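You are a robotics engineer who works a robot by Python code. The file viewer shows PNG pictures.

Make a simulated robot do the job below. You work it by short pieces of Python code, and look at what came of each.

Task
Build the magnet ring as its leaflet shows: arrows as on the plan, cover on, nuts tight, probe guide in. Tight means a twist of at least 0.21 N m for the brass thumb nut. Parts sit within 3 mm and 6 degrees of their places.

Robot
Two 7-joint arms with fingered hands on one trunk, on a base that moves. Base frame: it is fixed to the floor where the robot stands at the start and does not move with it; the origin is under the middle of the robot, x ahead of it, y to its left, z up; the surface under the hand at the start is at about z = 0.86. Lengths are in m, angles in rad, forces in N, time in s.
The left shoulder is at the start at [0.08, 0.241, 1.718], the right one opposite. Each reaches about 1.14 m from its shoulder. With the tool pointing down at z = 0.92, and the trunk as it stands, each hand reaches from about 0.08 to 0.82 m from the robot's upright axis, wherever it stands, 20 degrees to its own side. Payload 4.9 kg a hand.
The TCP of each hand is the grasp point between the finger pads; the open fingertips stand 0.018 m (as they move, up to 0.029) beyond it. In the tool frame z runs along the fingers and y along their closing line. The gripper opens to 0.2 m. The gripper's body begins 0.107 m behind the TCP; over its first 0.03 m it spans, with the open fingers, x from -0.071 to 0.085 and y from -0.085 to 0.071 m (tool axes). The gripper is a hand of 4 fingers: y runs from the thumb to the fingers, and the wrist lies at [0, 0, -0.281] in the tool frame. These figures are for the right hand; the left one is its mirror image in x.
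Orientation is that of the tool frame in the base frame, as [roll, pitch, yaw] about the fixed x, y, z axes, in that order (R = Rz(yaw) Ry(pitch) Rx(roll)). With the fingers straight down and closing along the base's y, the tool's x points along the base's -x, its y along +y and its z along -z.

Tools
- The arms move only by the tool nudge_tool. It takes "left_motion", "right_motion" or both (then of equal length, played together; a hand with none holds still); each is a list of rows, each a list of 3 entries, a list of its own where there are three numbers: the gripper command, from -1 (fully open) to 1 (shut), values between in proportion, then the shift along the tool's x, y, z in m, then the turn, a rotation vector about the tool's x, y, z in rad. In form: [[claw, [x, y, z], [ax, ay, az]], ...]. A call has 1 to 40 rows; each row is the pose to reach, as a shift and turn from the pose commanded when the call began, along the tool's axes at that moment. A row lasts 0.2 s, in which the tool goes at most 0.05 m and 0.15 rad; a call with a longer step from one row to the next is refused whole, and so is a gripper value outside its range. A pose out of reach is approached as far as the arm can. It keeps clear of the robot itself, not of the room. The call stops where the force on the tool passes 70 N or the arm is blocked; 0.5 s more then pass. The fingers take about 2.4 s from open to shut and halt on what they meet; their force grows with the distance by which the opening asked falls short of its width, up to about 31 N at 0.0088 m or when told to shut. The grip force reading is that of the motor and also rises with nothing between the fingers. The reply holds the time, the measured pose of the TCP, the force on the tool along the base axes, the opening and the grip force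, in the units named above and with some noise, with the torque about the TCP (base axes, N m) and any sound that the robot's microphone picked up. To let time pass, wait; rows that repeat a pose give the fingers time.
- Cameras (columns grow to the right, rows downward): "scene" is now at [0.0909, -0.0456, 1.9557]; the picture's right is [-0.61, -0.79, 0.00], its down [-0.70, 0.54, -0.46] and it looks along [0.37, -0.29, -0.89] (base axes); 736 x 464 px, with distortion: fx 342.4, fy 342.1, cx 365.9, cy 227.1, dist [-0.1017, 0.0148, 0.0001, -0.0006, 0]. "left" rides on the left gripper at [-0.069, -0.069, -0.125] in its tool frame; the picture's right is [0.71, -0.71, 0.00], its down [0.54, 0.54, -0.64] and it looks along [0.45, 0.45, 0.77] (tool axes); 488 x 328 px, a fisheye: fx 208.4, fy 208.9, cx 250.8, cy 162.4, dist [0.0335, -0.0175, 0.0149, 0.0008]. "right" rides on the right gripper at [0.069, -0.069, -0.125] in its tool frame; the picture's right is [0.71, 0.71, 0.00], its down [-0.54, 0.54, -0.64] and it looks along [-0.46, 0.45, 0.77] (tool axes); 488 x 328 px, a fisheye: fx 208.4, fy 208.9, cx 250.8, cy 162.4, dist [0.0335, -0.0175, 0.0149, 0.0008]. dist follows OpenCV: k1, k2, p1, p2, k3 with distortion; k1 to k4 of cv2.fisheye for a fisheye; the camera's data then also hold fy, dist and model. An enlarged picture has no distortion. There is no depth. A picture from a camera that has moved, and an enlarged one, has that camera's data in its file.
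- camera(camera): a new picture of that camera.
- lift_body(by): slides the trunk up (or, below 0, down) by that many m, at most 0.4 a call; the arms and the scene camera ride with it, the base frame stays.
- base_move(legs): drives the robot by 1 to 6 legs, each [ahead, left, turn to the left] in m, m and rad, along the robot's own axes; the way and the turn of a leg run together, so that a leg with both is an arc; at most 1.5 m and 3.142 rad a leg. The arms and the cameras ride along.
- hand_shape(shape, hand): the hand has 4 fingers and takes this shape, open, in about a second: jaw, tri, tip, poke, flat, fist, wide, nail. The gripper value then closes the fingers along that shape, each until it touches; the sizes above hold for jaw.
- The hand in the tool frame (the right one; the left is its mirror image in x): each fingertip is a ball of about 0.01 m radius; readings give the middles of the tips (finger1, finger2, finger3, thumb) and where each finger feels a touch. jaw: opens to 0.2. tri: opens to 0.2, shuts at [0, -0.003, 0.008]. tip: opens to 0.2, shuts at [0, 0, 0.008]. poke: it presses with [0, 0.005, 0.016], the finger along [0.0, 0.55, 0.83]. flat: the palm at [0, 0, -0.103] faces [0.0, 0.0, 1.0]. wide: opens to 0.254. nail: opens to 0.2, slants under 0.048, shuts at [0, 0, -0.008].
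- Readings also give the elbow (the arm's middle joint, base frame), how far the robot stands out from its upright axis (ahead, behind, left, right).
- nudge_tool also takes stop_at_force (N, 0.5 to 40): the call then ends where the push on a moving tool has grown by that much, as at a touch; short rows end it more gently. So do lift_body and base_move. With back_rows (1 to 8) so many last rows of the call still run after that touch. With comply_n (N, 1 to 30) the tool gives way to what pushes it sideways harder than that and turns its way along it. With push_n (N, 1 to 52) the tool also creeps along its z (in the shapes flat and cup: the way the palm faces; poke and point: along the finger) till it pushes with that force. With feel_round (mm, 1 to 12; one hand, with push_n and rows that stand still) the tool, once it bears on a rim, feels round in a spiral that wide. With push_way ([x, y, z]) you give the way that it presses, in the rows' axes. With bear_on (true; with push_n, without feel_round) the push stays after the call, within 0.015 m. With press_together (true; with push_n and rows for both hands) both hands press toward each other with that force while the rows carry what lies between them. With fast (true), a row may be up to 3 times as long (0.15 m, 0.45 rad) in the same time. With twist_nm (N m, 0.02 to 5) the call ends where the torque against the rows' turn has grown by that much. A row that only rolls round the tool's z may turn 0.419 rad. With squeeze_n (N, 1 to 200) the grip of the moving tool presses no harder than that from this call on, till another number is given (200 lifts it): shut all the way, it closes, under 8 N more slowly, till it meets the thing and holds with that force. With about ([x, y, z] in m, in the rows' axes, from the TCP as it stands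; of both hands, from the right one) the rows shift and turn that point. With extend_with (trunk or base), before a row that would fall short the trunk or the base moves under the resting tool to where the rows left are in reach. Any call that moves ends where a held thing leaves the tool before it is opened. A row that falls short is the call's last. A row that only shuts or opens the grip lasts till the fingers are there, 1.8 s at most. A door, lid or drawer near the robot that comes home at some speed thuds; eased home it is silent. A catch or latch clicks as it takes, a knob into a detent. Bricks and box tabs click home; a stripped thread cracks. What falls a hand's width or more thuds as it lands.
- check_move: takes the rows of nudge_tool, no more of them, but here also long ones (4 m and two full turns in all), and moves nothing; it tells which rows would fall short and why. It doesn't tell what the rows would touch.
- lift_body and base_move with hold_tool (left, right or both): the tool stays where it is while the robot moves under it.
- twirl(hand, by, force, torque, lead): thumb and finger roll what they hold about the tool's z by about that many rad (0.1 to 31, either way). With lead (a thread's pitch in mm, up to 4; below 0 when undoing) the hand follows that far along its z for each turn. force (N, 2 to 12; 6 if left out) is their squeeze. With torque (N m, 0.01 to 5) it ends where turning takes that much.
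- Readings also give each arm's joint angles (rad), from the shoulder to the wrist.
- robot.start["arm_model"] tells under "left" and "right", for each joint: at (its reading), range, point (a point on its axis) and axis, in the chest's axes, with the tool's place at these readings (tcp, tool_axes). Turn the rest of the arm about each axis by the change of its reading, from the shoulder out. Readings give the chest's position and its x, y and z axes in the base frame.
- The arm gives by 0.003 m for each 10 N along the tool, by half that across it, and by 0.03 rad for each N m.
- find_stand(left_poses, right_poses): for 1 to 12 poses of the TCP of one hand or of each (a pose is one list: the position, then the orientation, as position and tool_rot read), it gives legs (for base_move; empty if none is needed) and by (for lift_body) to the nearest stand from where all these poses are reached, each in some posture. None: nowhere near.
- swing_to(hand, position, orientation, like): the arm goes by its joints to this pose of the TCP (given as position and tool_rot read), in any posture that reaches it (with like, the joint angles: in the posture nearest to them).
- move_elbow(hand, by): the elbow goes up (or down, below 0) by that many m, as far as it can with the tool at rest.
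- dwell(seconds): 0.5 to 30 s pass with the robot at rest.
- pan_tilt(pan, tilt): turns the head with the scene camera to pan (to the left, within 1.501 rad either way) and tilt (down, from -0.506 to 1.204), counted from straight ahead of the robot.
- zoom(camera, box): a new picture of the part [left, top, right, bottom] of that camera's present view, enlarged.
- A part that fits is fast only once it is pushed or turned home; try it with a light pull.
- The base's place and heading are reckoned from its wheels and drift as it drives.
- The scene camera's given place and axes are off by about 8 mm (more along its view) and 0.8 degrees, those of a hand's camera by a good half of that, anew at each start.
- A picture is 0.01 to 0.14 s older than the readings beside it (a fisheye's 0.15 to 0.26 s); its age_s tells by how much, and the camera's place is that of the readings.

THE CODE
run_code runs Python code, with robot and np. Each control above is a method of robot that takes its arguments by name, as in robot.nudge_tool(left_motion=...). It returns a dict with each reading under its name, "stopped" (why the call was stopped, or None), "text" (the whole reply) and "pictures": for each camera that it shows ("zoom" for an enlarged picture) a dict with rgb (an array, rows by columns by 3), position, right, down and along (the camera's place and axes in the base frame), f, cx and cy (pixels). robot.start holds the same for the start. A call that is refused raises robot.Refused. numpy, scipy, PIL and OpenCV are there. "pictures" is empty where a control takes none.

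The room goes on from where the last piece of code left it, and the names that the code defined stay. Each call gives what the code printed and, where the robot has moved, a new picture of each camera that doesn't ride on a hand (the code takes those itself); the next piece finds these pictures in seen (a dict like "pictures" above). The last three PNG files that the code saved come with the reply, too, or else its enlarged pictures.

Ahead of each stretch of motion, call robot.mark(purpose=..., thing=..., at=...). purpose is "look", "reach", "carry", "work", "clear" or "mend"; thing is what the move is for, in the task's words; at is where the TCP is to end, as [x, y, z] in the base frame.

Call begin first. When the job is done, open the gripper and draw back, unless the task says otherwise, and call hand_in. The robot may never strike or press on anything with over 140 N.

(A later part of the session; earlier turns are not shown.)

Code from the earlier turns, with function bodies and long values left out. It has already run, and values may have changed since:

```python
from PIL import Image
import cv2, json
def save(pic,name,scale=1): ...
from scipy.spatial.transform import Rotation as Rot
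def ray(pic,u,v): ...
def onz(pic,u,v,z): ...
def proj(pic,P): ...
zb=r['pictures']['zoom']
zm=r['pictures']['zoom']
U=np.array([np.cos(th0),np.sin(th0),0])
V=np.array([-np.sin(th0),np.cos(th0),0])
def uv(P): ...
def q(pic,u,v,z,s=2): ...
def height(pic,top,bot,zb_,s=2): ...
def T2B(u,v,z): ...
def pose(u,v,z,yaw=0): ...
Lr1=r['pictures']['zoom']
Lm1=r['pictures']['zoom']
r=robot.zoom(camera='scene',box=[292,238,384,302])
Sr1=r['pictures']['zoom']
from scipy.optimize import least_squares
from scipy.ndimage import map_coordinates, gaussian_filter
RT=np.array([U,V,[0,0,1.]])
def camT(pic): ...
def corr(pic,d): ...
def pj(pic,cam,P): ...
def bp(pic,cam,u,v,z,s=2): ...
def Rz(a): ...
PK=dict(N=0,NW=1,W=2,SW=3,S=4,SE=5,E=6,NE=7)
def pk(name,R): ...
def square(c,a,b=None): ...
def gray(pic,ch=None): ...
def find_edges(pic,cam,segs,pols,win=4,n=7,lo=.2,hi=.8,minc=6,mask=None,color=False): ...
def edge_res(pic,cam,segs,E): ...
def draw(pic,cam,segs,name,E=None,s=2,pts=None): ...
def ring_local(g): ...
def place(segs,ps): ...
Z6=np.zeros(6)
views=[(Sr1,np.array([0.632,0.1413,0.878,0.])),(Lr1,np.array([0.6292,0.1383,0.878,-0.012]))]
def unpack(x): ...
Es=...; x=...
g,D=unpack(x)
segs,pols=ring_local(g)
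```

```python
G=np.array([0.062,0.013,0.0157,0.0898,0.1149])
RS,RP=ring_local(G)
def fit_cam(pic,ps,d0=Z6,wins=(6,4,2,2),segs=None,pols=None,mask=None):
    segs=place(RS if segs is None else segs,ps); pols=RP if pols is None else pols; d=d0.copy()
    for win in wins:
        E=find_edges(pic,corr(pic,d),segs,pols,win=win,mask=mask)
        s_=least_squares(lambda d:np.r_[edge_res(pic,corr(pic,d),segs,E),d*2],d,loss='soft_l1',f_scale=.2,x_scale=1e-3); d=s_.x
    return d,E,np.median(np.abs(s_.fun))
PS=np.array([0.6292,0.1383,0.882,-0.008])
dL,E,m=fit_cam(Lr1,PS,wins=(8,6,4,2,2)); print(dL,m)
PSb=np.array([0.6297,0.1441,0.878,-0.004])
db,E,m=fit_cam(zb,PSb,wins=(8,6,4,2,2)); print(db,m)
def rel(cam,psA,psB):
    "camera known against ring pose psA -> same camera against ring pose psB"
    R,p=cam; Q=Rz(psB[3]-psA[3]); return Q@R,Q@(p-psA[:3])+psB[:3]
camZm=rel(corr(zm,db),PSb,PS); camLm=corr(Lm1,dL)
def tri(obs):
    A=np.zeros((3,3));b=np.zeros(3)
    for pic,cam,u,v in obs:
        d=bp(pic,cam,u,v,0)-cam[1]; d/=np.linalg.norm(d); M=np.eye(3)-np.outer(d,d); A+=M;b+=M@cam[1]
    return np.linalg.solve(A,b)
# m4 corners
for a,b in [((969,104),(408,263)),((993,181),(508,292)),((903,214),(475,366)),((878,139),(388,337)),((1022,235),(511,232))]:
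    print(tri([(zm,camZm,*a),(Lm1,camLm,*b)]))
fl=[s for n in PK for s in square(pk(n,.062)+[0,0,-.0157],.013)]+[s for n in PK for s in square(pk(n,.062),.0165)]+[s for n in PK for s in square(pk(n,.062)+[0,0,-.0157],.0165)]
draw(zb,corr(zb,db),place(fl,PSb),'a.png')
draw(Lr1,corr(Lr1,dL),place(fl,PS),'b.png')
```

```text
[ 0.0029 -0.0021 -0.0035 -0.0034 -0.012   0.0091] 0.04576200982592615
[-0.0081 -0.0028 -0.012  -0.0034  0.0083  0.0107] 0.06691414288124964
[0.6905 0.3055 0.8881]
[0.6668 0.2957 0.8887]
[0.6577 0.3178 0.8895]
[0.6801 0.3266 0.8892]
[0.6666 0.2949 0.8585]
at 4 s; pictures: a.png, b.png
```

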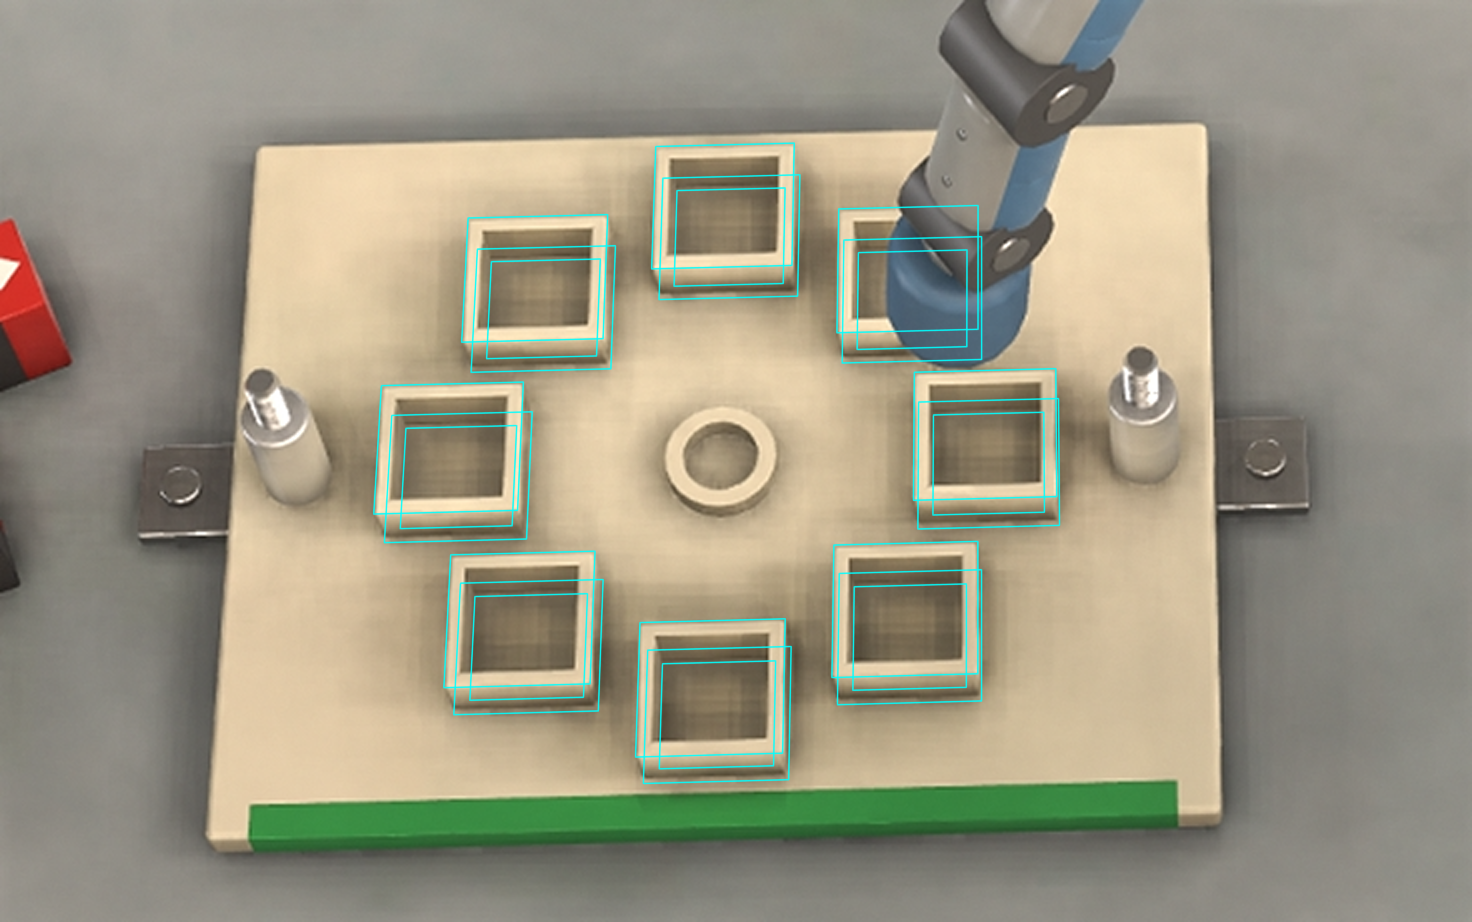

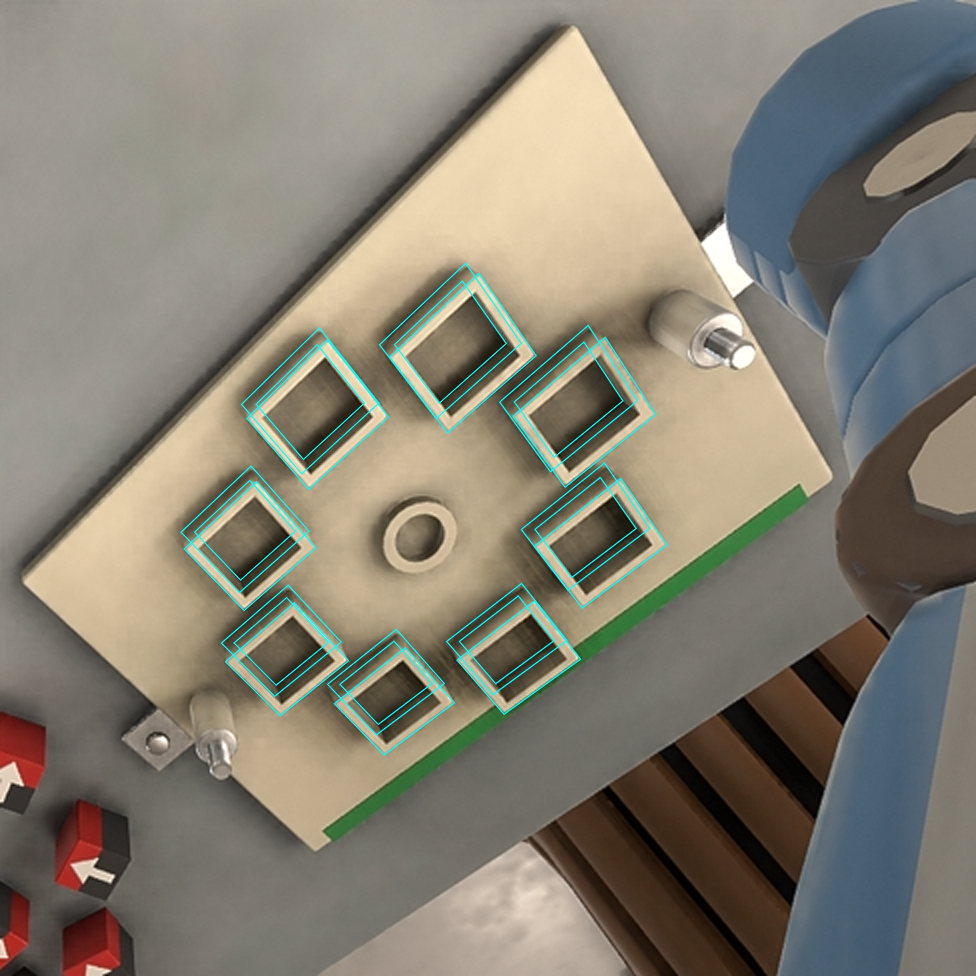

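```python
def cube_local(s=.0125,h=.03,ar=(-.0095,.0019,0.0,.0064,.0102)):
    "origin: middle of the top face; x along the arrow. returns segs, list of adjacent face normals"
    segs=[];N=[]
    top=square(np.zeros(3),s); bot=square(np.array([0,0,-h]),s)
    nrm=[np.array(n_,float) for n_ in [(0,1,0),(-1,0,0),(0,-1,0),(1,0,0)]]; up=np.array([0,0,1.])
    for i in range(4): segs.append(top[i]); N.append([up,nrm[i]])
    for i in range(4): segs.append(bot[i]); N.append([-up,nrm[i]])
    for i in range(4): segs.append((top[i][0],bot[i][0])); N.append([nrm[i],nrm[i-1]])
    for sy in (1,-1): segs.append((np.array([0,sy*s,0]),np.array([0,sy*s,-h]))); N.append([np.array([0,sy,0.])])
    t0,w0,h0,w1,t1=ar
    A=[np.array([x,y,0.0002]) for x,y in [(t1,0),(h0,w1),(h0,w0),(t0,w0),(t0,-w0),(h0,-w0),(h0,-w1)]]
    for i in range(7): segs.append((A[i],A[(i+1)%7])); N.append([up])
    return segs,N
def vis(segs,N,R,p,cam):
    out=[(R@A+p,R@B+p) for A,B in segs]; pols=[]
    for (A,B),ns in zip(out,N):
        w=cam[1]-(A+B)/2; w/=np.linalg.norm(w)
        pols.append(0 if any((R@n)@w>0.03 for n in ns) else None)
    return out,pols
ini={'m1':((460,355),(640,357),-175),'m2':((642,357),0,178),'m3':((885,358),0,18),'m4':((938,157),0,-68),'m5':((490,544),0,88),'m6':((705,535),0,-11),'m7':((537,740),0,-79)}
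ini['m1']=((460,355),0,-170)
CU={k:np.r_[bp(zm,camZm,*v[0],0.8888),np.radians(v[2])] for k,v in ini.items()}
print(np.array([Rz(-CU['m5'][3])@(bp(zm,camZm,*p_,0.8888)-CU['m5'][:3]) for p_ in [(527,535),(527,549),(487,516),(484,567),(447,544)]]))
keys=list(CU); x=np.r_[.0125,.03,-.0095,.0019,0.0,.0064,.0102,.8888,np.zeros(3),np.concatenate([CU[k][[0,1,3]] for k in keys])]
def build(x):
    segs,N=cube_local(x[0],x[1],x[2:7]); out=[]
    for j,(pic,cam) in enumerate([(zm,(camZm[0],camZm[1]+x[8:11])),(Lm1,camLm)]):
        S=[];P=[]
        for i in range(len(keys)):
            c=x[11+3*i:14+3*i]; a,b=vis(segs,N,Rz(c[2]),np.array([c[0],c[1],x[7]]),cam); S+=a;P+=b
        out.append((pic,cam,S,P))
    return out
for win in (4,3,2,1.5):
    Es=[find_edges(pic,cam,S,P,win=win,n=4,minc=8) for pic,cam,S,P in build(x)]
    f=lambda x:np.concatenate([edge_res(pic,cam,S,E) for (pic,cam,S,P),E in zip(build(x),Es)]+[x[8:11]*1500])
    s_=least_squares(f,x,loss='cauchy',f_scale=.4,x_scale=1e-3,max_nfev=15); x=s_.x; print(np.median(np.abs(s_.fun)),x[:11]*1000)
for i,k in enumerate(keys): CU[k]=np.array([x[11+3*i],x[12+3*i],x[7],x[13+3*i]]); print(k,CU[k],np.degrees(CU[k][3]))
CG=x[:7].copy()
for (pic,cam,S,P),E,n in zip(build(x),Es,['a.png','b.png']): draw(pic,cam,[s for s,p_ in zip(S,P) if p_ is not None],n)
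```

```text
[[-0.0087 -0.0024  0.    ]
 [-0.0093  0.0013  0.    ]
 [ 0.0019 -0.0075  0.    ]
 [ 0.0005  0.0061  0.    ]
 [ 0.0106 -0.      0.    ]]
0.1628739902260577 [ 12.2593  31.7785  -9.645    2.2516   0.8538   7.6118  10.4602 890.0742  -0.0011   0.1626   0.0132]
0.10344788377440517 [ 12.2885  31.7037  -9.6153   2.2616   0.8661   7.6187  10.4848 890.1785   0.0886   0.0983   0.1105]
0.09963327476680955 [ 12.2877  31.7026  -9.6161   2.2625   0.8665   7.6135  10.4905 890.1988   0.1071   0.0842   0.1323]
0.09932678301985254 [ 12.2869  31.7073  -9.6122   2.2626   0.8704   7.6136  10.4944 890.2029   0.109    0.0831   0.1347]
m1 [ 0.6221  0.4264  0.8902 -2.9206] -167.33787647961893
m2 [0.62   0.3805 0.8902 3.1939] 182.99882086375888
m3 [0.6166 0.3183 0.8902 0.3387] 19.40798702832605
m4 [ 0.6735  0.3108  0.8902 -1.1805] -67.64002111260936
m5 [0.5702 0.4124 0.8902 1.5557] 89.1372663887903
m6 [ 0.5709  0.3598  0.8902 -0.207 ] -11.857914861946501
m7 [ 0.5186  0.3947  0.8902 -1.3874] -79.49026299141944
at 4 s; pictures: a.png, b.png
```

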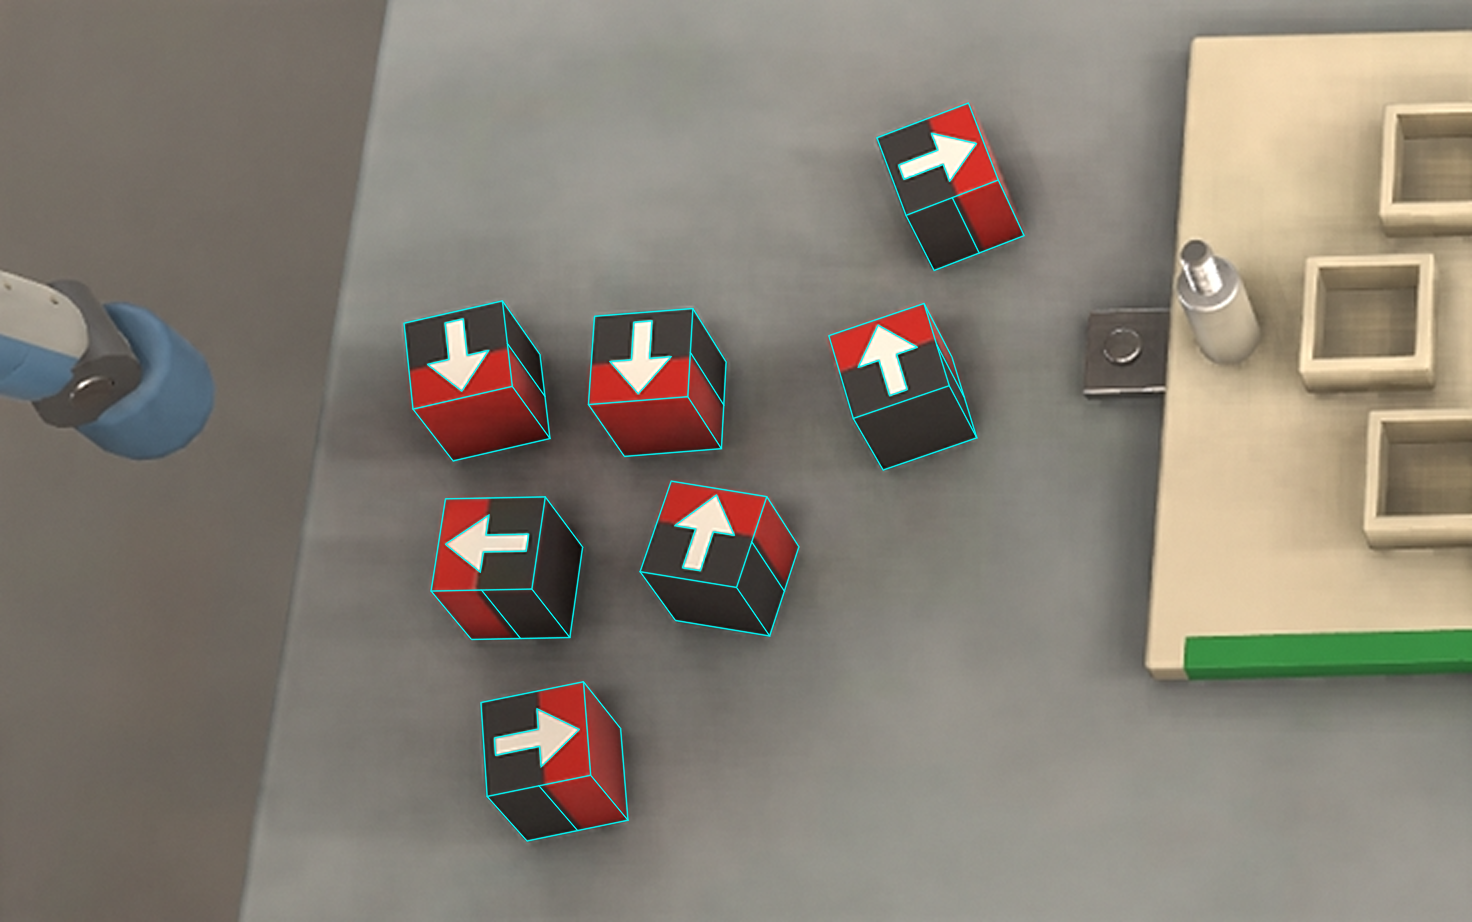

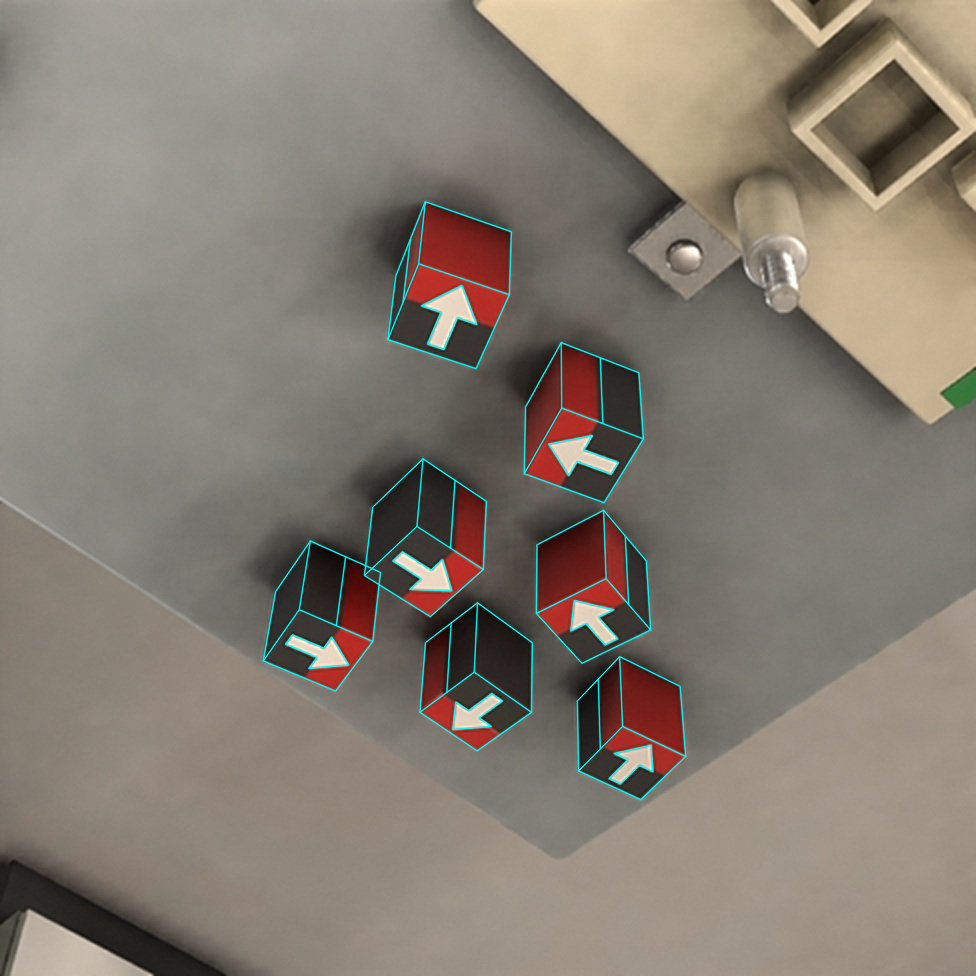

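```python
def Rtool(psi):
    "tool pointing down, table frame; psi=0: x=-u, y=+v"
    return Rz(psi)@np.diag([-1.,1,-1])
c40,s40=np.cos(np.radians(40)),np.sin(np.radians(40)); q2=np.sqrt(.5)
MNT={'left':(np.array([[q2,-q2,0],[c40*q2,c40*q2,-s40],[s40*q2,s40*q2,c40]]).T,np.array([-.069,-.069,-.125])),
     'right':(np.array([[q2,q2,0],[-c40*q2,c40*q2,-s40],[-s40*q2,s40*q2,c40]]).T,np.array([.069,-.069,-.125]))}
def tool_from(pic,hand):
    R,p=camT(pic); Rm,pm=MNT[hand]; Rt=R@Rm.T; return Rt,p-Rt@pm
def tool_read(r,hand):
    return RT@Rot.from_euler('xyz',r[hand+'_tool_rot']).as_matrix(),RT@np.array(r[hand+'_position'])
def tool(hand): return tool_from(robot.camera(camera=hand)['pictures'][hand],hand)
def psi_of(R): return np.arctan2(-R[1,0],-R[0,0])
def tilt_of(R): return Rot.from_matrix(R@Rtool(psi_of(R)).T).as_rotvec()
def mark(purpose,thing,P): robot.mark(purpose=purpose,thing=thing,at=[float(a) for a in RT.T@np.array(P)])
def show(r,hand):
    R,p=tool_read(r,hand)
    print('t',r['t'],'stopped:',r['stopped'],'| p',p,'psi %.2f'%np.degrees(psi_of(R)),'F',RT@np.array(r[hand+'_force']),'M',RT@np.array(r[hand+'_moment']),'w',r[hand+'_width'],'gf',r[hand+'_grip_force'])
    ks=('left_','right_','t:','trunk tr','robot x','stands','chest','head')
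    for l in r['text'].split('\n'):
        if not l.startswith(ks) or (l.startswith(hand) and any(w in l for w in('touch','tips','joint'))): print('   ',l)
mark('reach','magnet',CU['m3'][:3])
r=robot.hand_shape(shape='tip',hand='left'); print(r['text'])
R,p=tool('left'); print(p,np.degrees(psi_of(R)),tilt_of(R))
save(robot.camera(camera='left')['pictures']['left'],'a.png',2)
```

```text
t: 4.6
left_position: [0.7206, -0.3061, 1.1558]
left_tool_rot: [3.14, -0.003, 2.498]
left_force: [1.0, 0.6, -0.4]
left_moment: [0.03, 0.02, -0.01]
left_width: 0.2
left_grip_force: 0.0
left_shape: tip
left_fingertips: [[-0.1451, 0.0, -0.0118], [0.0, 0.11, 0.0082], [0.1447, -0.0001, -0.012], [0.0002, -0.1099, 0.008]]
left_joint angles: [-0.211, 0.264, 0.035, 1.752, -0.01, -2.016, 1.744]
left_elbow: [0.4522, -0.0157, 1.2967]
right_position: [0.2892, -0.6133, 1.1576]
right_tool_rot: [3.14, -0.002, 2.496]
right_force: [0.3, -0.5, -0.4]
right_moment: [-0.01, -0.01, -0.01]
right_width: 0.1999
right_grip_force: 0.0
right_shape: jaw
right_fingertips: [[0.1092, -0.0005, 0.0078], [-0.0001, 0.1085, 0.0078], [-0.1096, 0.0007, 0.0076], [0.0, -0.11, 0.0083]]
right_joint angles: [-1.443, -0.719, 1.255, 2.145, 0.7, -1.81, -1.091]
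right_elbow: [-0.1092, -0.516, 1.3739]
trunk travel left (down, up): [-0.736, 0.104]
robot x, y, heading: [0.143, -0.0449, -0.641]
stands out: [0.78, 0.3, 0.331, 0.621]
chest position: [0.1425, -0.0499, 1.7179]
chest axes: [[0.7992, -0.601, -0.003], [0.601, 0.7992, 0.0014], [0.0016, -0.003, 1.0]]
head pan, tilt: [-0.002, 1.1]
[0.7597 0.1866 1.1547] -0.15707267562897348 [ 0.0019  0.0017 -0.    ]
at 5 s; pictures: scene, a.png
```

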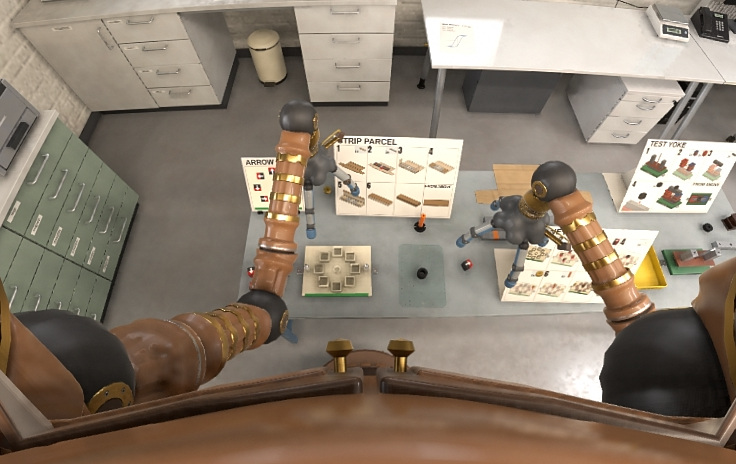

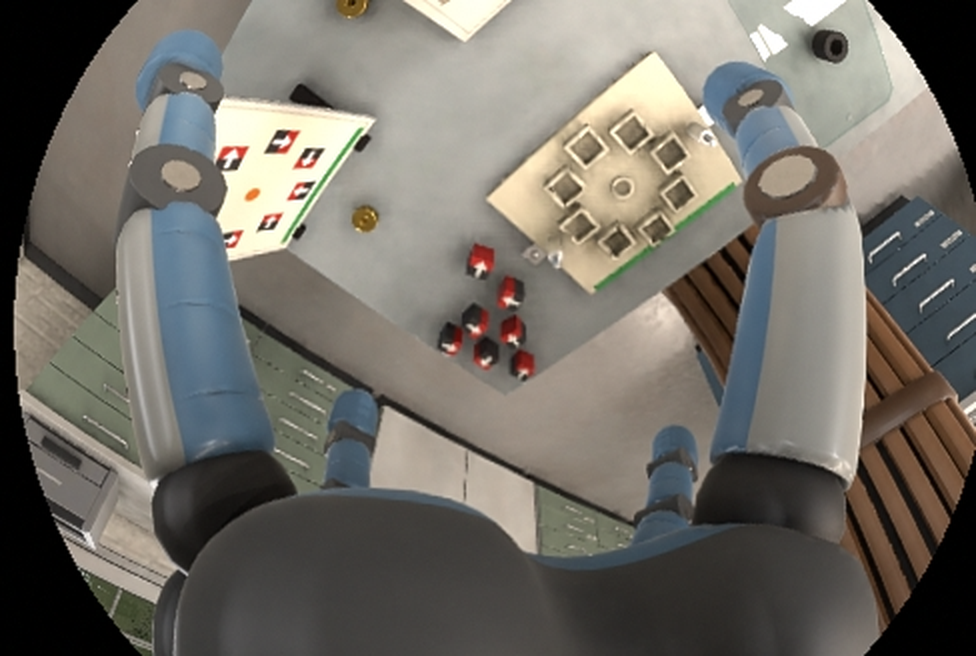

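```python
from scipy.spatial.transform import Slerp
def gcmd(w): return float(np.clip(1-w/0.1,-1,1))
GR={'left':-1.,'right':-1.}
def path_rows(R0,p0,wps,Rg=None,grip=None,g0=None,vmax=.04,wmax=.13,nmin=2,blend=.03,rot_span=(0,1),grip_span=(0,1),hold=0,dpsi=None,ease=True):
    "rows (rel. to R0,p0) along a rounded polyline through wps, with an eased speed"
    P=[np.array(p0)]+[np.array(w,float) for w in wps]; pts=[P[0]]
    for i in range(1,len(P)-1):
        a,b=P[i-1]-P[i],P[i+1]-P[i]; la,lb=np.linalg.norm(a),np.linalg.norm(b)
        bl=blend[i-1] if np.ndim(blend) else blend
        A=P[i]+a/la*min(bl,la*(1 if i==1 else .5)); B=P[i]+b/lb*min(bl,lb*(1 if i==len(P)-2 else .5))
        for t in np.linspace(0,1,12): pts.append((1-t)**2*A+2*t*(1-t)*P[i]+t*t*B)
    pts.append(P[-1]); pts=np.array(pts); s=np.r_[0,np.cumsum(np.linalg.norm(np.diff(pts,axis=0),axis=1)+1e-9)]
    Rg=R0 if Rg is None else Rg
    if dpsi is None: rv=Rot.from_matrix(Rg@R0.T).as_rotvec(); Rf=lambda k:Rot.from_rotvec(rv*k).as_matrix()@R0
    else:
        rv=Rot.from_matrix(Rz(-dpsi)@Rg@R0.T).as_rotvec(); Rf=lambda k:Rz(dpsi*k)@Rot.from_rotvec(rv*k).as_matrix()@R0
    def prof(t,a=.3):
        if not ease: return t
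        v=1/(1-a); return np.where(t<a,v*t*t/(2*a),np.where(t>1-a,1-v*(1-t)**2/(2*a),v*(t-a/2)))
    for n in range(nmin,41):
        t=np.arange(n+1)/n; k=prof(t); Q=np.array([np.interp(k*s[-1],s,pts[:,j]) for j in range(3)]).T
        kr=prof(np.clip((t-rot_span[0])/(rot_span[1]-rot_span[0]),0,1),.2); Rs=[Rf(x) for x in kr]
        if np.linalg.norm(np.diff(Q,axis=0),axis=1).max()<=vmax and max(Rot.from_matrix(Rs[i+1]@Rs[i].T).magnitude() for i in range(n))<=wmax: break
    else: raise ValueError('too long')
    rows=[]
    for i in range(1,n+1):
        kg=np.clip((t[i]-grip_span[0])/max(grip_span[1]-grip_span[0],1e-6),0,1); g_=g0+(grip-g0)*kg
        rows.append([float(g_),[float(a) for a in R0.T@(Q[i]-p0)],[float(a) for a in Rot.from_matrix(R0.T@Rs[i]).as_rotvec()]])
    return rows+[rows[-1]]*hold,Q,Rs
def go(hand,wps,Rg=None,grip=None,dry=False,kw={},**k):
    R0,p0=tool(hand); grip=GR[hand] if grip is None else grip
    rows,Q,Rs=path_rows(R0,p0,wps,Rg,grip,GR[hand],**k)
    if dry: print(len(rows),robot.check_move(**{hand+'_motion':rows})['text']); return Q,Rs
    r=robot.nudge_tool(**{hand+'_motion':rows},**kw); GR[hand]=grip; show(r,hand)
    R,p=tool(hand); print('    cam-tcp',p,'psi %.2f'%np.degrees(psi_of(R)),'tilt',tilt_of(R),'rows',len(rows)); return r
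def zoomat(hand,P,half=50,asp=1.0,rad=None):
    "zoom of a hand camera round the table-frame point P"
    p_=robot.camera(camera=hand)['pictures'][hand]; c=proj(p_,RT.T@np.array(P))[0]
    if rad is not None: half=p_['f']*rad/np.linalg.norm(RT.T@np.array(P)-p_['position'])
    H,W=p_['rgb'].shape[:2]
    box=[int(max(c[0]-half*asp,0)),int(max(c[1]-half,0)),int(min(c[0]+half*asp,W)),int(min(c[1]+half,H))]
    return robot.zoom(camera=hand,box=box)['pictures']['zoom']
c=CU['m3']; tgt=np.r_[c[:2],0.935]
go('left',[np.r_[c[:2],0.99],tgt],Rtool(c[3]),gcmd(.036),blend=.05,nmin=13,grip_span=(0,.8),dry=True)
mark('reach','magnet',np.r_[c[:2],0.892])
r=go('left',[np.r_[c[:2],0.99],tgt],Rtool(c[3]),gcmd(.036),blend=.05,nmin=13,grip_span=(0,.8))
save(robot.camera(camera='left')['pictures']['left'],'a.png',2)
Lz2=zoomat('left',[.59,.37,.88],half=75); save(Lz2,'b.png',2)
```

```text
13 every row is in reach
left fingertips at the last pose, as now bent (base frame): [[0.823, -0.156, 0.948], [0.718, -0.008, 0.928], [0.547, -0.069, 0.948], [0.652, -0.218, 0.928]]
t 8.1 stopped: None | p [0.6168 0.3192 0.9371] psi 19.50 F [-0.0432 -1.2799  0.    ] M [-0.014  0.002  0.04 ] w 0.0352 gf 0.0
    left_fingertips: [[-0.1444, -0.0003, -0.0127], [-0.0003, 0.026, 0.0073], [0.1454, 0.0001, -0.013], [0.0, -0.0277, 0.008]]
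    left_joint angles: [-0.084, -0.127, 0.145, 1.67, 0.019, -1.546, 1.854]
    left joints allow a turn about the tool's z of: [4.887, -1.222]
    cam-tcp [0.6165 0.3198 0.9357] psi 19.44 tilt [-0.0014  0.0036  0.    ] rows 13
at 8 s; pictures: scene, a.png, b.png
```

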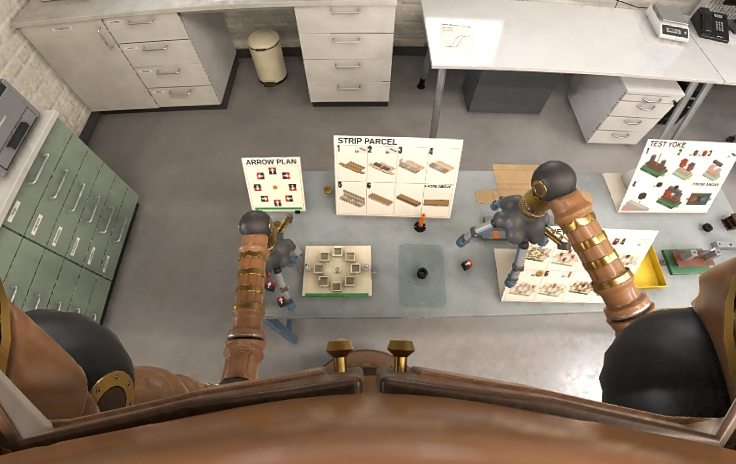

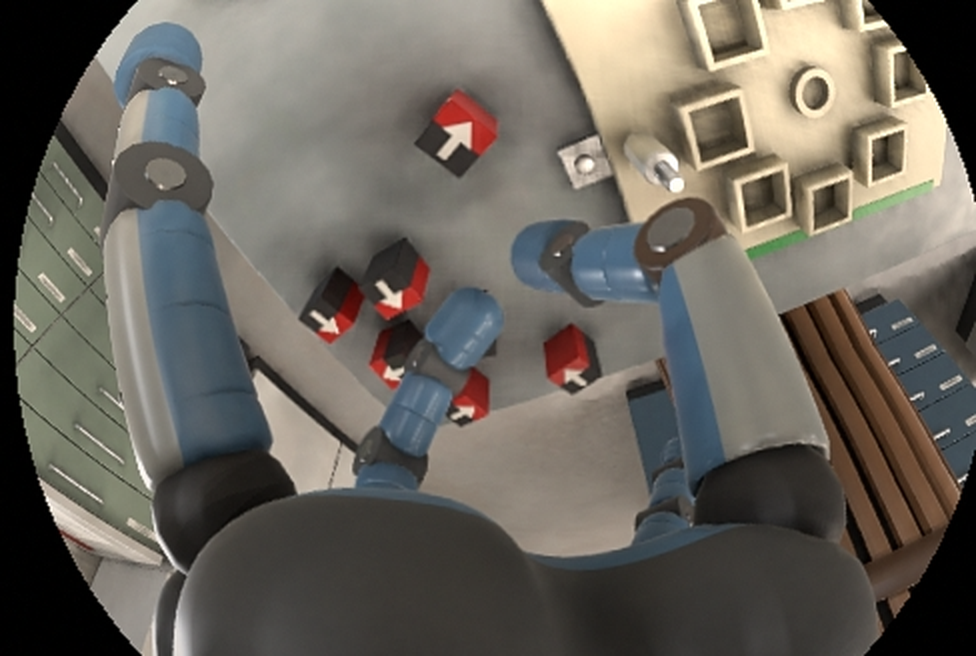

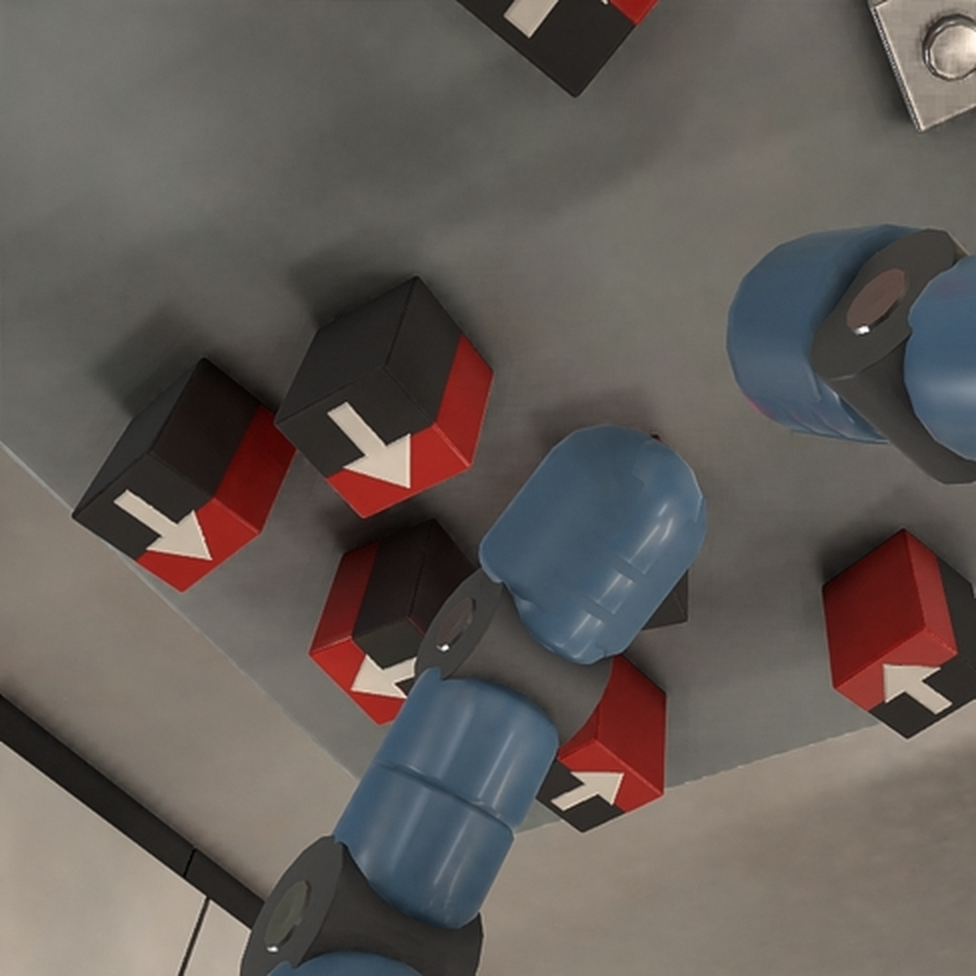

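```python
CS,CN=cube_local(CG[0],CG[1],CG[2:7])
def cube_segs(c,cam,R=None): 
    S,P=vis(CS,CN,Rz(c[3]) if R is None else R,c[:3],cam); return S,P
def vsegs(c,cam,R=None):
    S,P=cube_segs(c,cam,R); return [s for s,p_ in zip(S,P) if p_ is not None]
Lw=robot.zoom(camera='left',box=[140,20,400,230])['pictures']['zoom']
cam=corr(Lw,dL)
draw(Lw,cam,sum([vsegs(c,cam) for c in CU.values()],[])+place(RS,PS),'a.png')
z=robot.zoom(camera='scene',box=[235,235,325,320])['pictures']['zoom']; save(z,'b.png',2)
```

```text
at 8 s; pictures: a.png, b.png
```

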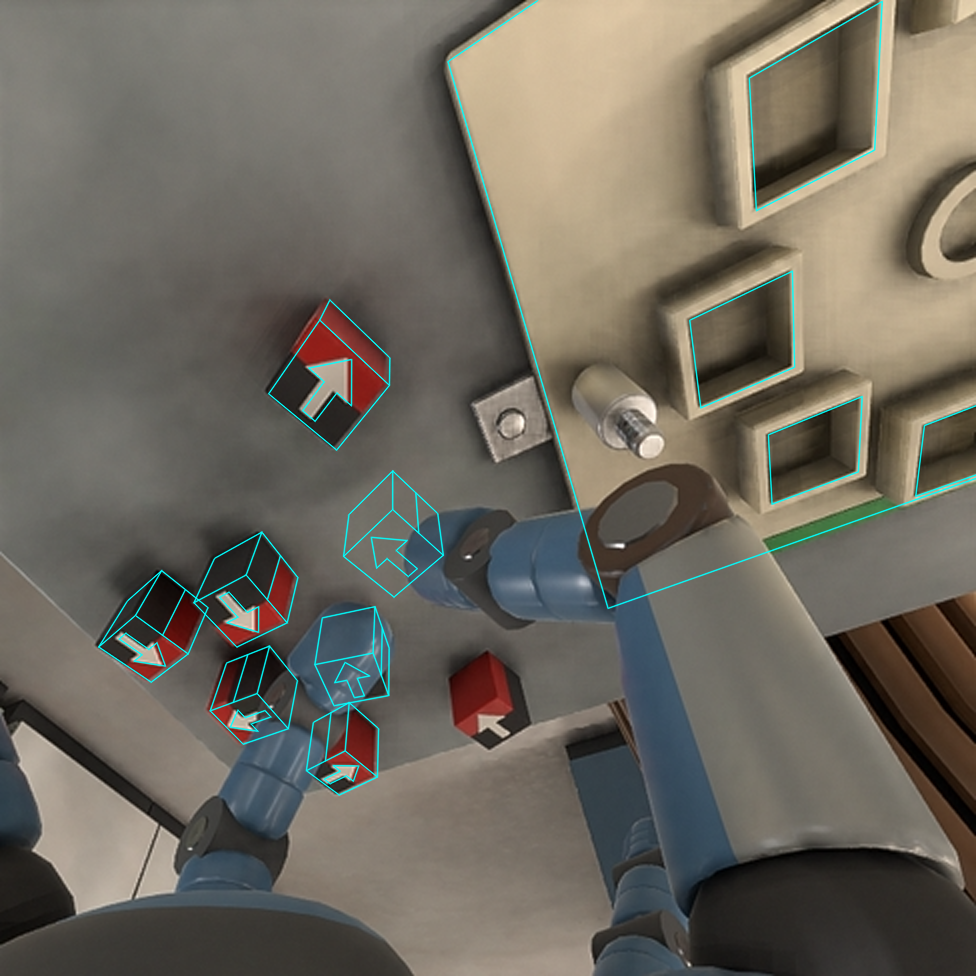

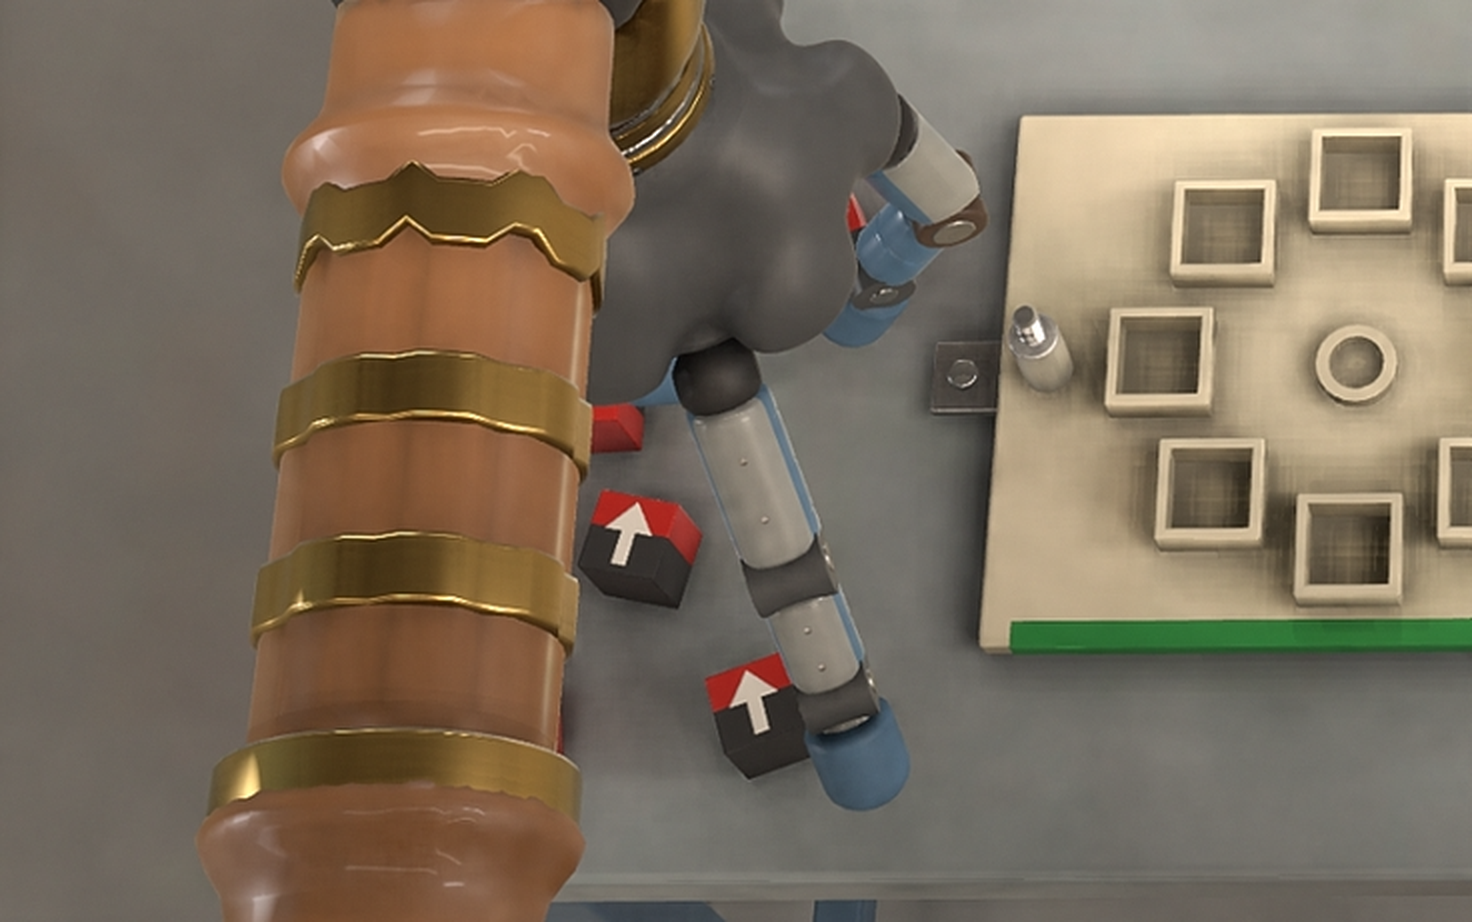

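```python
OBS=[]   # (hand, view id, pic, E)
DH={'left':dL.copy(),'right':np.zeros(6)}
VID=[0]
def add_ring(hand,pic,vid,wins=(5,3,2),skip=(),d0=None,name=None):
    pols=list(RP)
    for n in skip:
        i=list(PK).index(n); pols[4*i:4*i+4]=[None]*4
    d=(DH[hand] if d0 is None else d0).copy(); segs=place(RS,PS); dd=d.copy()
    for win in wins:
        E=find_edges(pic,corr(pic,d),segs,pols,win=win,minc=8)
        s_=least_squares(lambda d:np.r_[edge_res(pic,corr(pic,d),segs,E),(d-dd)*100],d,loss='cauchy',f_scale=.4,x_scale=1e-3); d=s_.x
    res=edge_res(pic,corr(pic,d),segs,E); E=E[np.abs(res)<1.0]
    print('ring view',vid,len(E),'of',len(res),'med',np.median(np.abs(res)).round(3),'d-d0 mm',(d-dd)*1000)
    if name: draw(pic,corr(pic,d),segs,name,E)
    OBS.append((hand,vid,pic,E)); return d
TILT=np.zeros(2)
def calib(sp=.0003,sr=.0006):
    global PS,DV,TILT
    vids=sorted({o[1] for o in OBS}); x0=np.r_[DH['left'],DH['right'],PS,np.zeros(6*len(vids))]
    def f(x):
        segs=place(RS,x[12:16]); out=[]
        for hand,vid,pic,E in OBS:
            i=vids.index(vid); d=x[:6] if hand=='left' else x[6:12]
            out.append(edge_res(pic,corr(pic,d+x[16+6*i:22+6*i]),segs,E)/0.6)
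        out.append((x[16:].reshape(-1,6)/np.array([sp]*3+[sr]*3)).ravel())
        out.append((x[:12].reshape(2,6)/np.array([.003]*3+[.006]*3)).ravel())
        return np.concatenate(out)
    s_=least_squares(f,x0,x_scale=1e-3); x=s_.x
    C=np.linalg.inv(s_.jac.T@s_.jac); sd=np.sqrt(np.diag(C))
    DH['left']=x[:6].copy();DH['right']=x[6:12].copy();PS=x[12:16].copy();DV=dict(zip(vids,x[16:].reshape(-1,6)))
    print('left',x[:6]*1e3,'sd',sd[:6]*1e3); 
    if any(o[0]=='right' for o in OBS): print('right',x[6:12]*1e3,'sd',sd[6:12]*1e3)
    print('PS',PS,'sd',sd[12:16]*1e3)
    for v in vids[-6:]: print('  view',v,DV[v]*1e3)
add_ring('left',Lr1,0)
Lr2=robot.zoom(camera='left',box=[300,5,440,135])['pictures']['zoom']
add_ring('left',Lr2,1,wins=(8,5,3,2),name='a.png'); add_ring('left',Lw,1)
PSold=PS.copy(); calib()
def fit_cube(pic,cam,c,wins=(6,4,2,1.5),full=False,R0=None,name=None,zfix=True,minc=8):
    "c: x,y,z(top),yaw; with full: 6 dof about R0"
    c=np.array(c,float); Rb=Rz(c[3]) if R0 is None else R0; x=np.zeros(6)
    w=np.array([30,30,1e5 if zfix else 30,3 if full else 1e4,3 if full else 1e4,3.])
    pose=lambda x:(Rot.from_rotvec(x[3:]).as_matrix()@Rb,c[:3]+x[:3])
    for win in wins:
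        S,P=vis(CS,CN,*pose(x),cam); E=find_edges(pic,cam,S,P,win=win,n=7,minc=minc,lo=.15,hi=.85)
        def f(x):
            R,p=pose(x); return np.r_[edge_res(pic,cam,[(R@A+p,R@B+p) for A,B in CS],E),x*w]
        s_=least_squares(f,x,loss='cauchy',f_scale=max(.3,win/6),x_scale=1e-3); x=s_.x
    R,p=pose(x); res=s_.fun[:-6]; S,P=vis(CS,CN,R,p,cam)
    print('cube n',len(E),'inl',(np.abs(res)<.8).sum(),'med',np.median(np.abs(res)).round(2),'p',p,'yaw %.2f'%np.degrees(np.arctan2(R[1,0],R[0,0])),'up',R[:,2])
    if name: draw(pic,cam,[s for s,p_ in zip(S,P) if p_ is not None],name,E[np.abs(res)<.8])
    return np.r_[p,np.arctan2(R[1,0],R[0,0])],R
for k in CU: CU[k]=np.r_[Rz(PS[3]-PSold[3])@(CU[k][:3]-PSold[:3])+PS[:3],CU[k][3]+PS[3]-PSold[3]]
cam=corr(Lw,DH['left']+DV[1]); ZT=PS[2]+0.0082
a=bp(Lw,cam,477,714,ZT); b=bp(Lw,cam,505,734,ZT); print(a,b)
c=np.r_[(a+b)/2,np.arctan2(*(a-b)[1::-1])]
z=zoomat('left',c[:3]-[0,0,.012],rad=.04)
CU['m3'],_=fit_cube(z,corr(z,DH['left']+DV[1]),c,wins=(14,9,6,3,2),name='b.png')
```

```text
ring view 0 243 of 244 med 0.047 d-d0 mm [-0.0213  0.0141  0.0164  0.0482  0.0461  0.0246]
ring view 1 234 of 240 med 0.063 d-d0 mm [ 1.3995  0.0863  0.3686 -1.5799 -0.1709 -2.4836]
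ring view 1 104 of 105 med 0.046 d-d0 mm [ 1.1362  0.2232  0.7337  0.4651  1.0072 -1.6736]
left [ 0.1689  2.1425  1.8395 -5.0287 -7.2877  2.0384] sd [1.5054 2.6323 2.7336 0.8662 2.6655 3.3002]
PS [ 0.6261  0.1441  0.881  -0.0003] sd [1.6992 1.6845 3.0135 4.1886]
  view 0 [-0.0808  0.0847 -0.0695  0.0791 -0.2501  0.5231]
  view 1 [ 0.0825 -0.0633  0.0879 -0.1294  0.1772 -0.5027]
[0.5232 0.3245 0.8892] [0.5053 0.3176 0.8892]
cube n 87 inl 69 med 0.21 p [0.5131 0.3207 0.8892] yaw 20.24 up [-0. -0.  1.]
at 8 s; pictures: a.png, b.png
```

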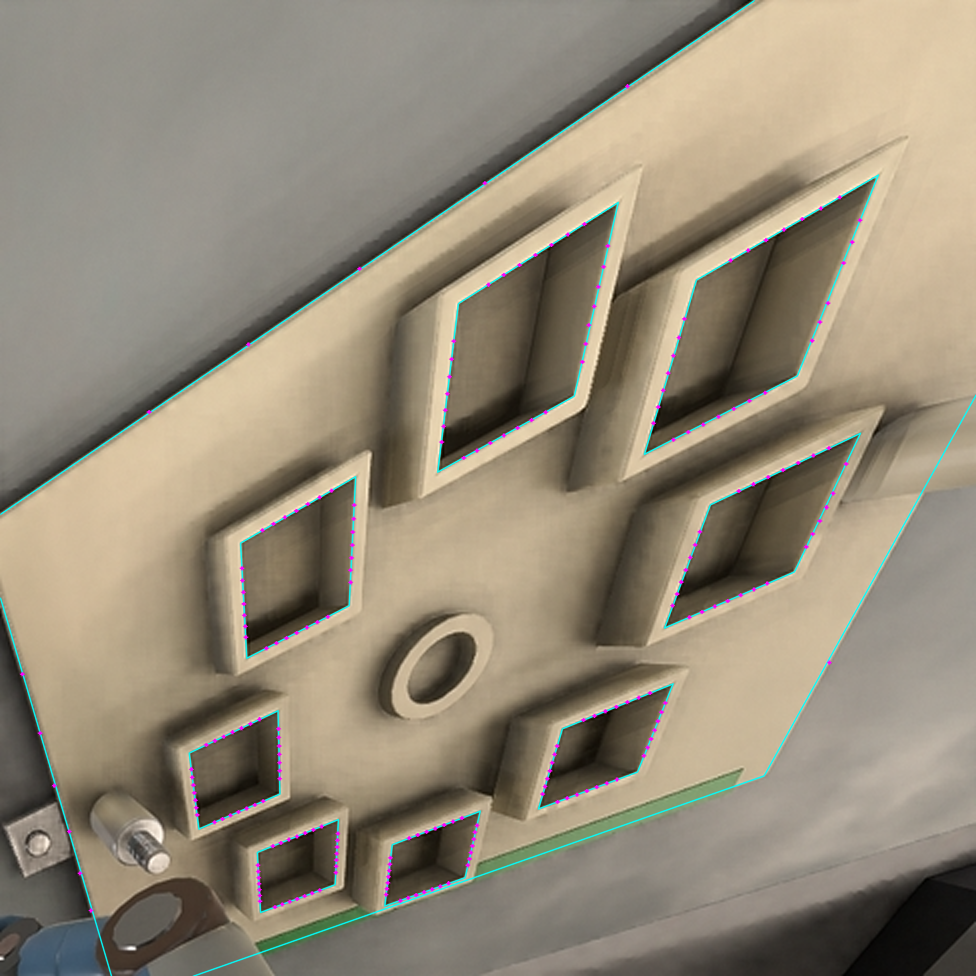

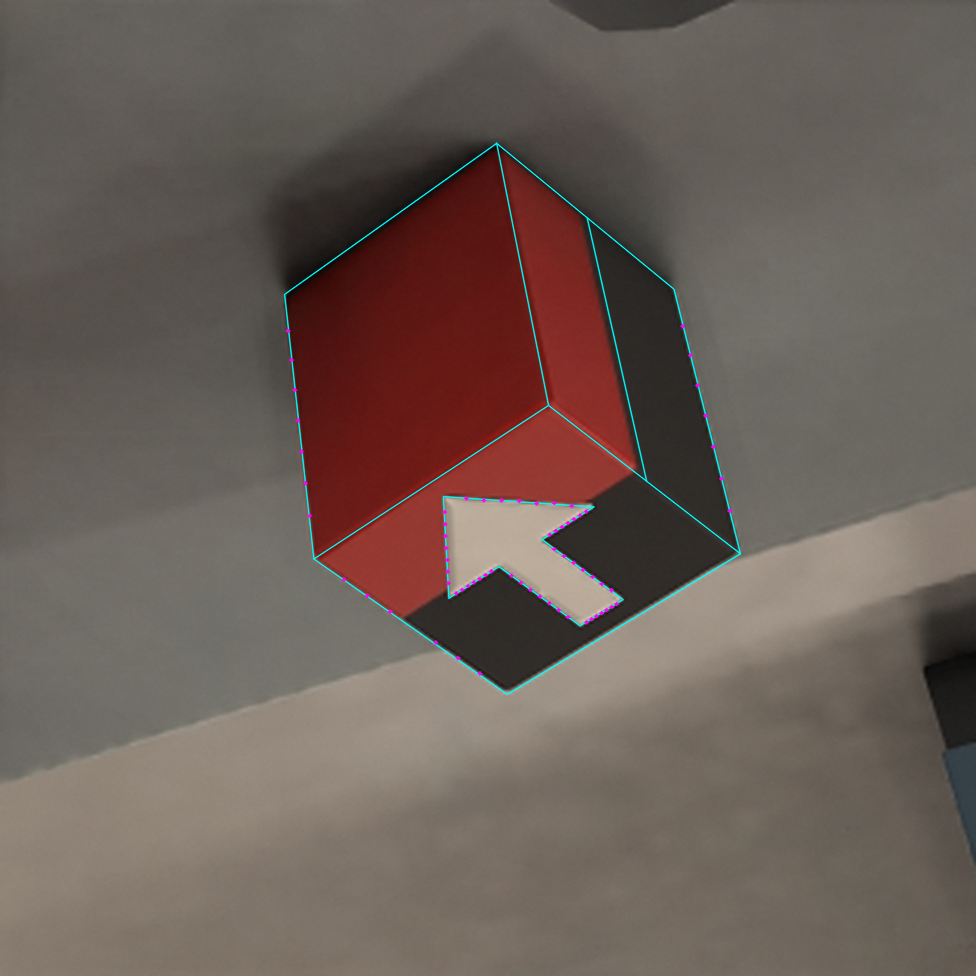

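```python
def circle(c,r,n=24,ax=None):
    ax=np.array([0,0,1.]) if ax is None else ax/np.linalg.norm(ax)
    a=np.cross(ax,[1,0.1,0]) if abs(ax[0])<.9 else np.cross(ax,[0,1,0]); a/=np.linalg.norm(a); b=np.cross(ax,a)
    P=[c+r*(np.cos(t)*a+np.sin(t)*b) for t in np.linspace(0,2*np.pi,n+1)]
    return [(P[i],P[i+1]) for i in range(n)]
def tips_overlay(hand,pic,tips,name,extra=[]):
    Rt,pt=tool_from(pic,hand); cam=corr(pic,DH[hand]); S=list(extra)
    for t in tips:
        c=pt+Rt@np.array(t); S+=circle(c,.01,ax=c-cam[1])
    draw(pic,cam,S,name)
Rt,pt=tool('left')
z=zoomat('left',pt-[0,0,.008],half=55); tips_overlay('left',z,r['left_fingertips'],'a.png'); Lt1=z
z=robot.zoom(camera='left',box=[40,0,130,80])['pictures']['zoom']; tips_overlay('left',z,r['left_fingertips'][:1],'b.png'); Lt2=z
print(r['left_fingertips'])
```

```text
[[-0.1444, -0.0003, -0.0127], [-0.0003, 0.026, 0.0073], [0.1454, 0.0001, -0.013], [0.0, -0.0277, 0.008]]
at 8 s; pictures: a.png, b.png
```

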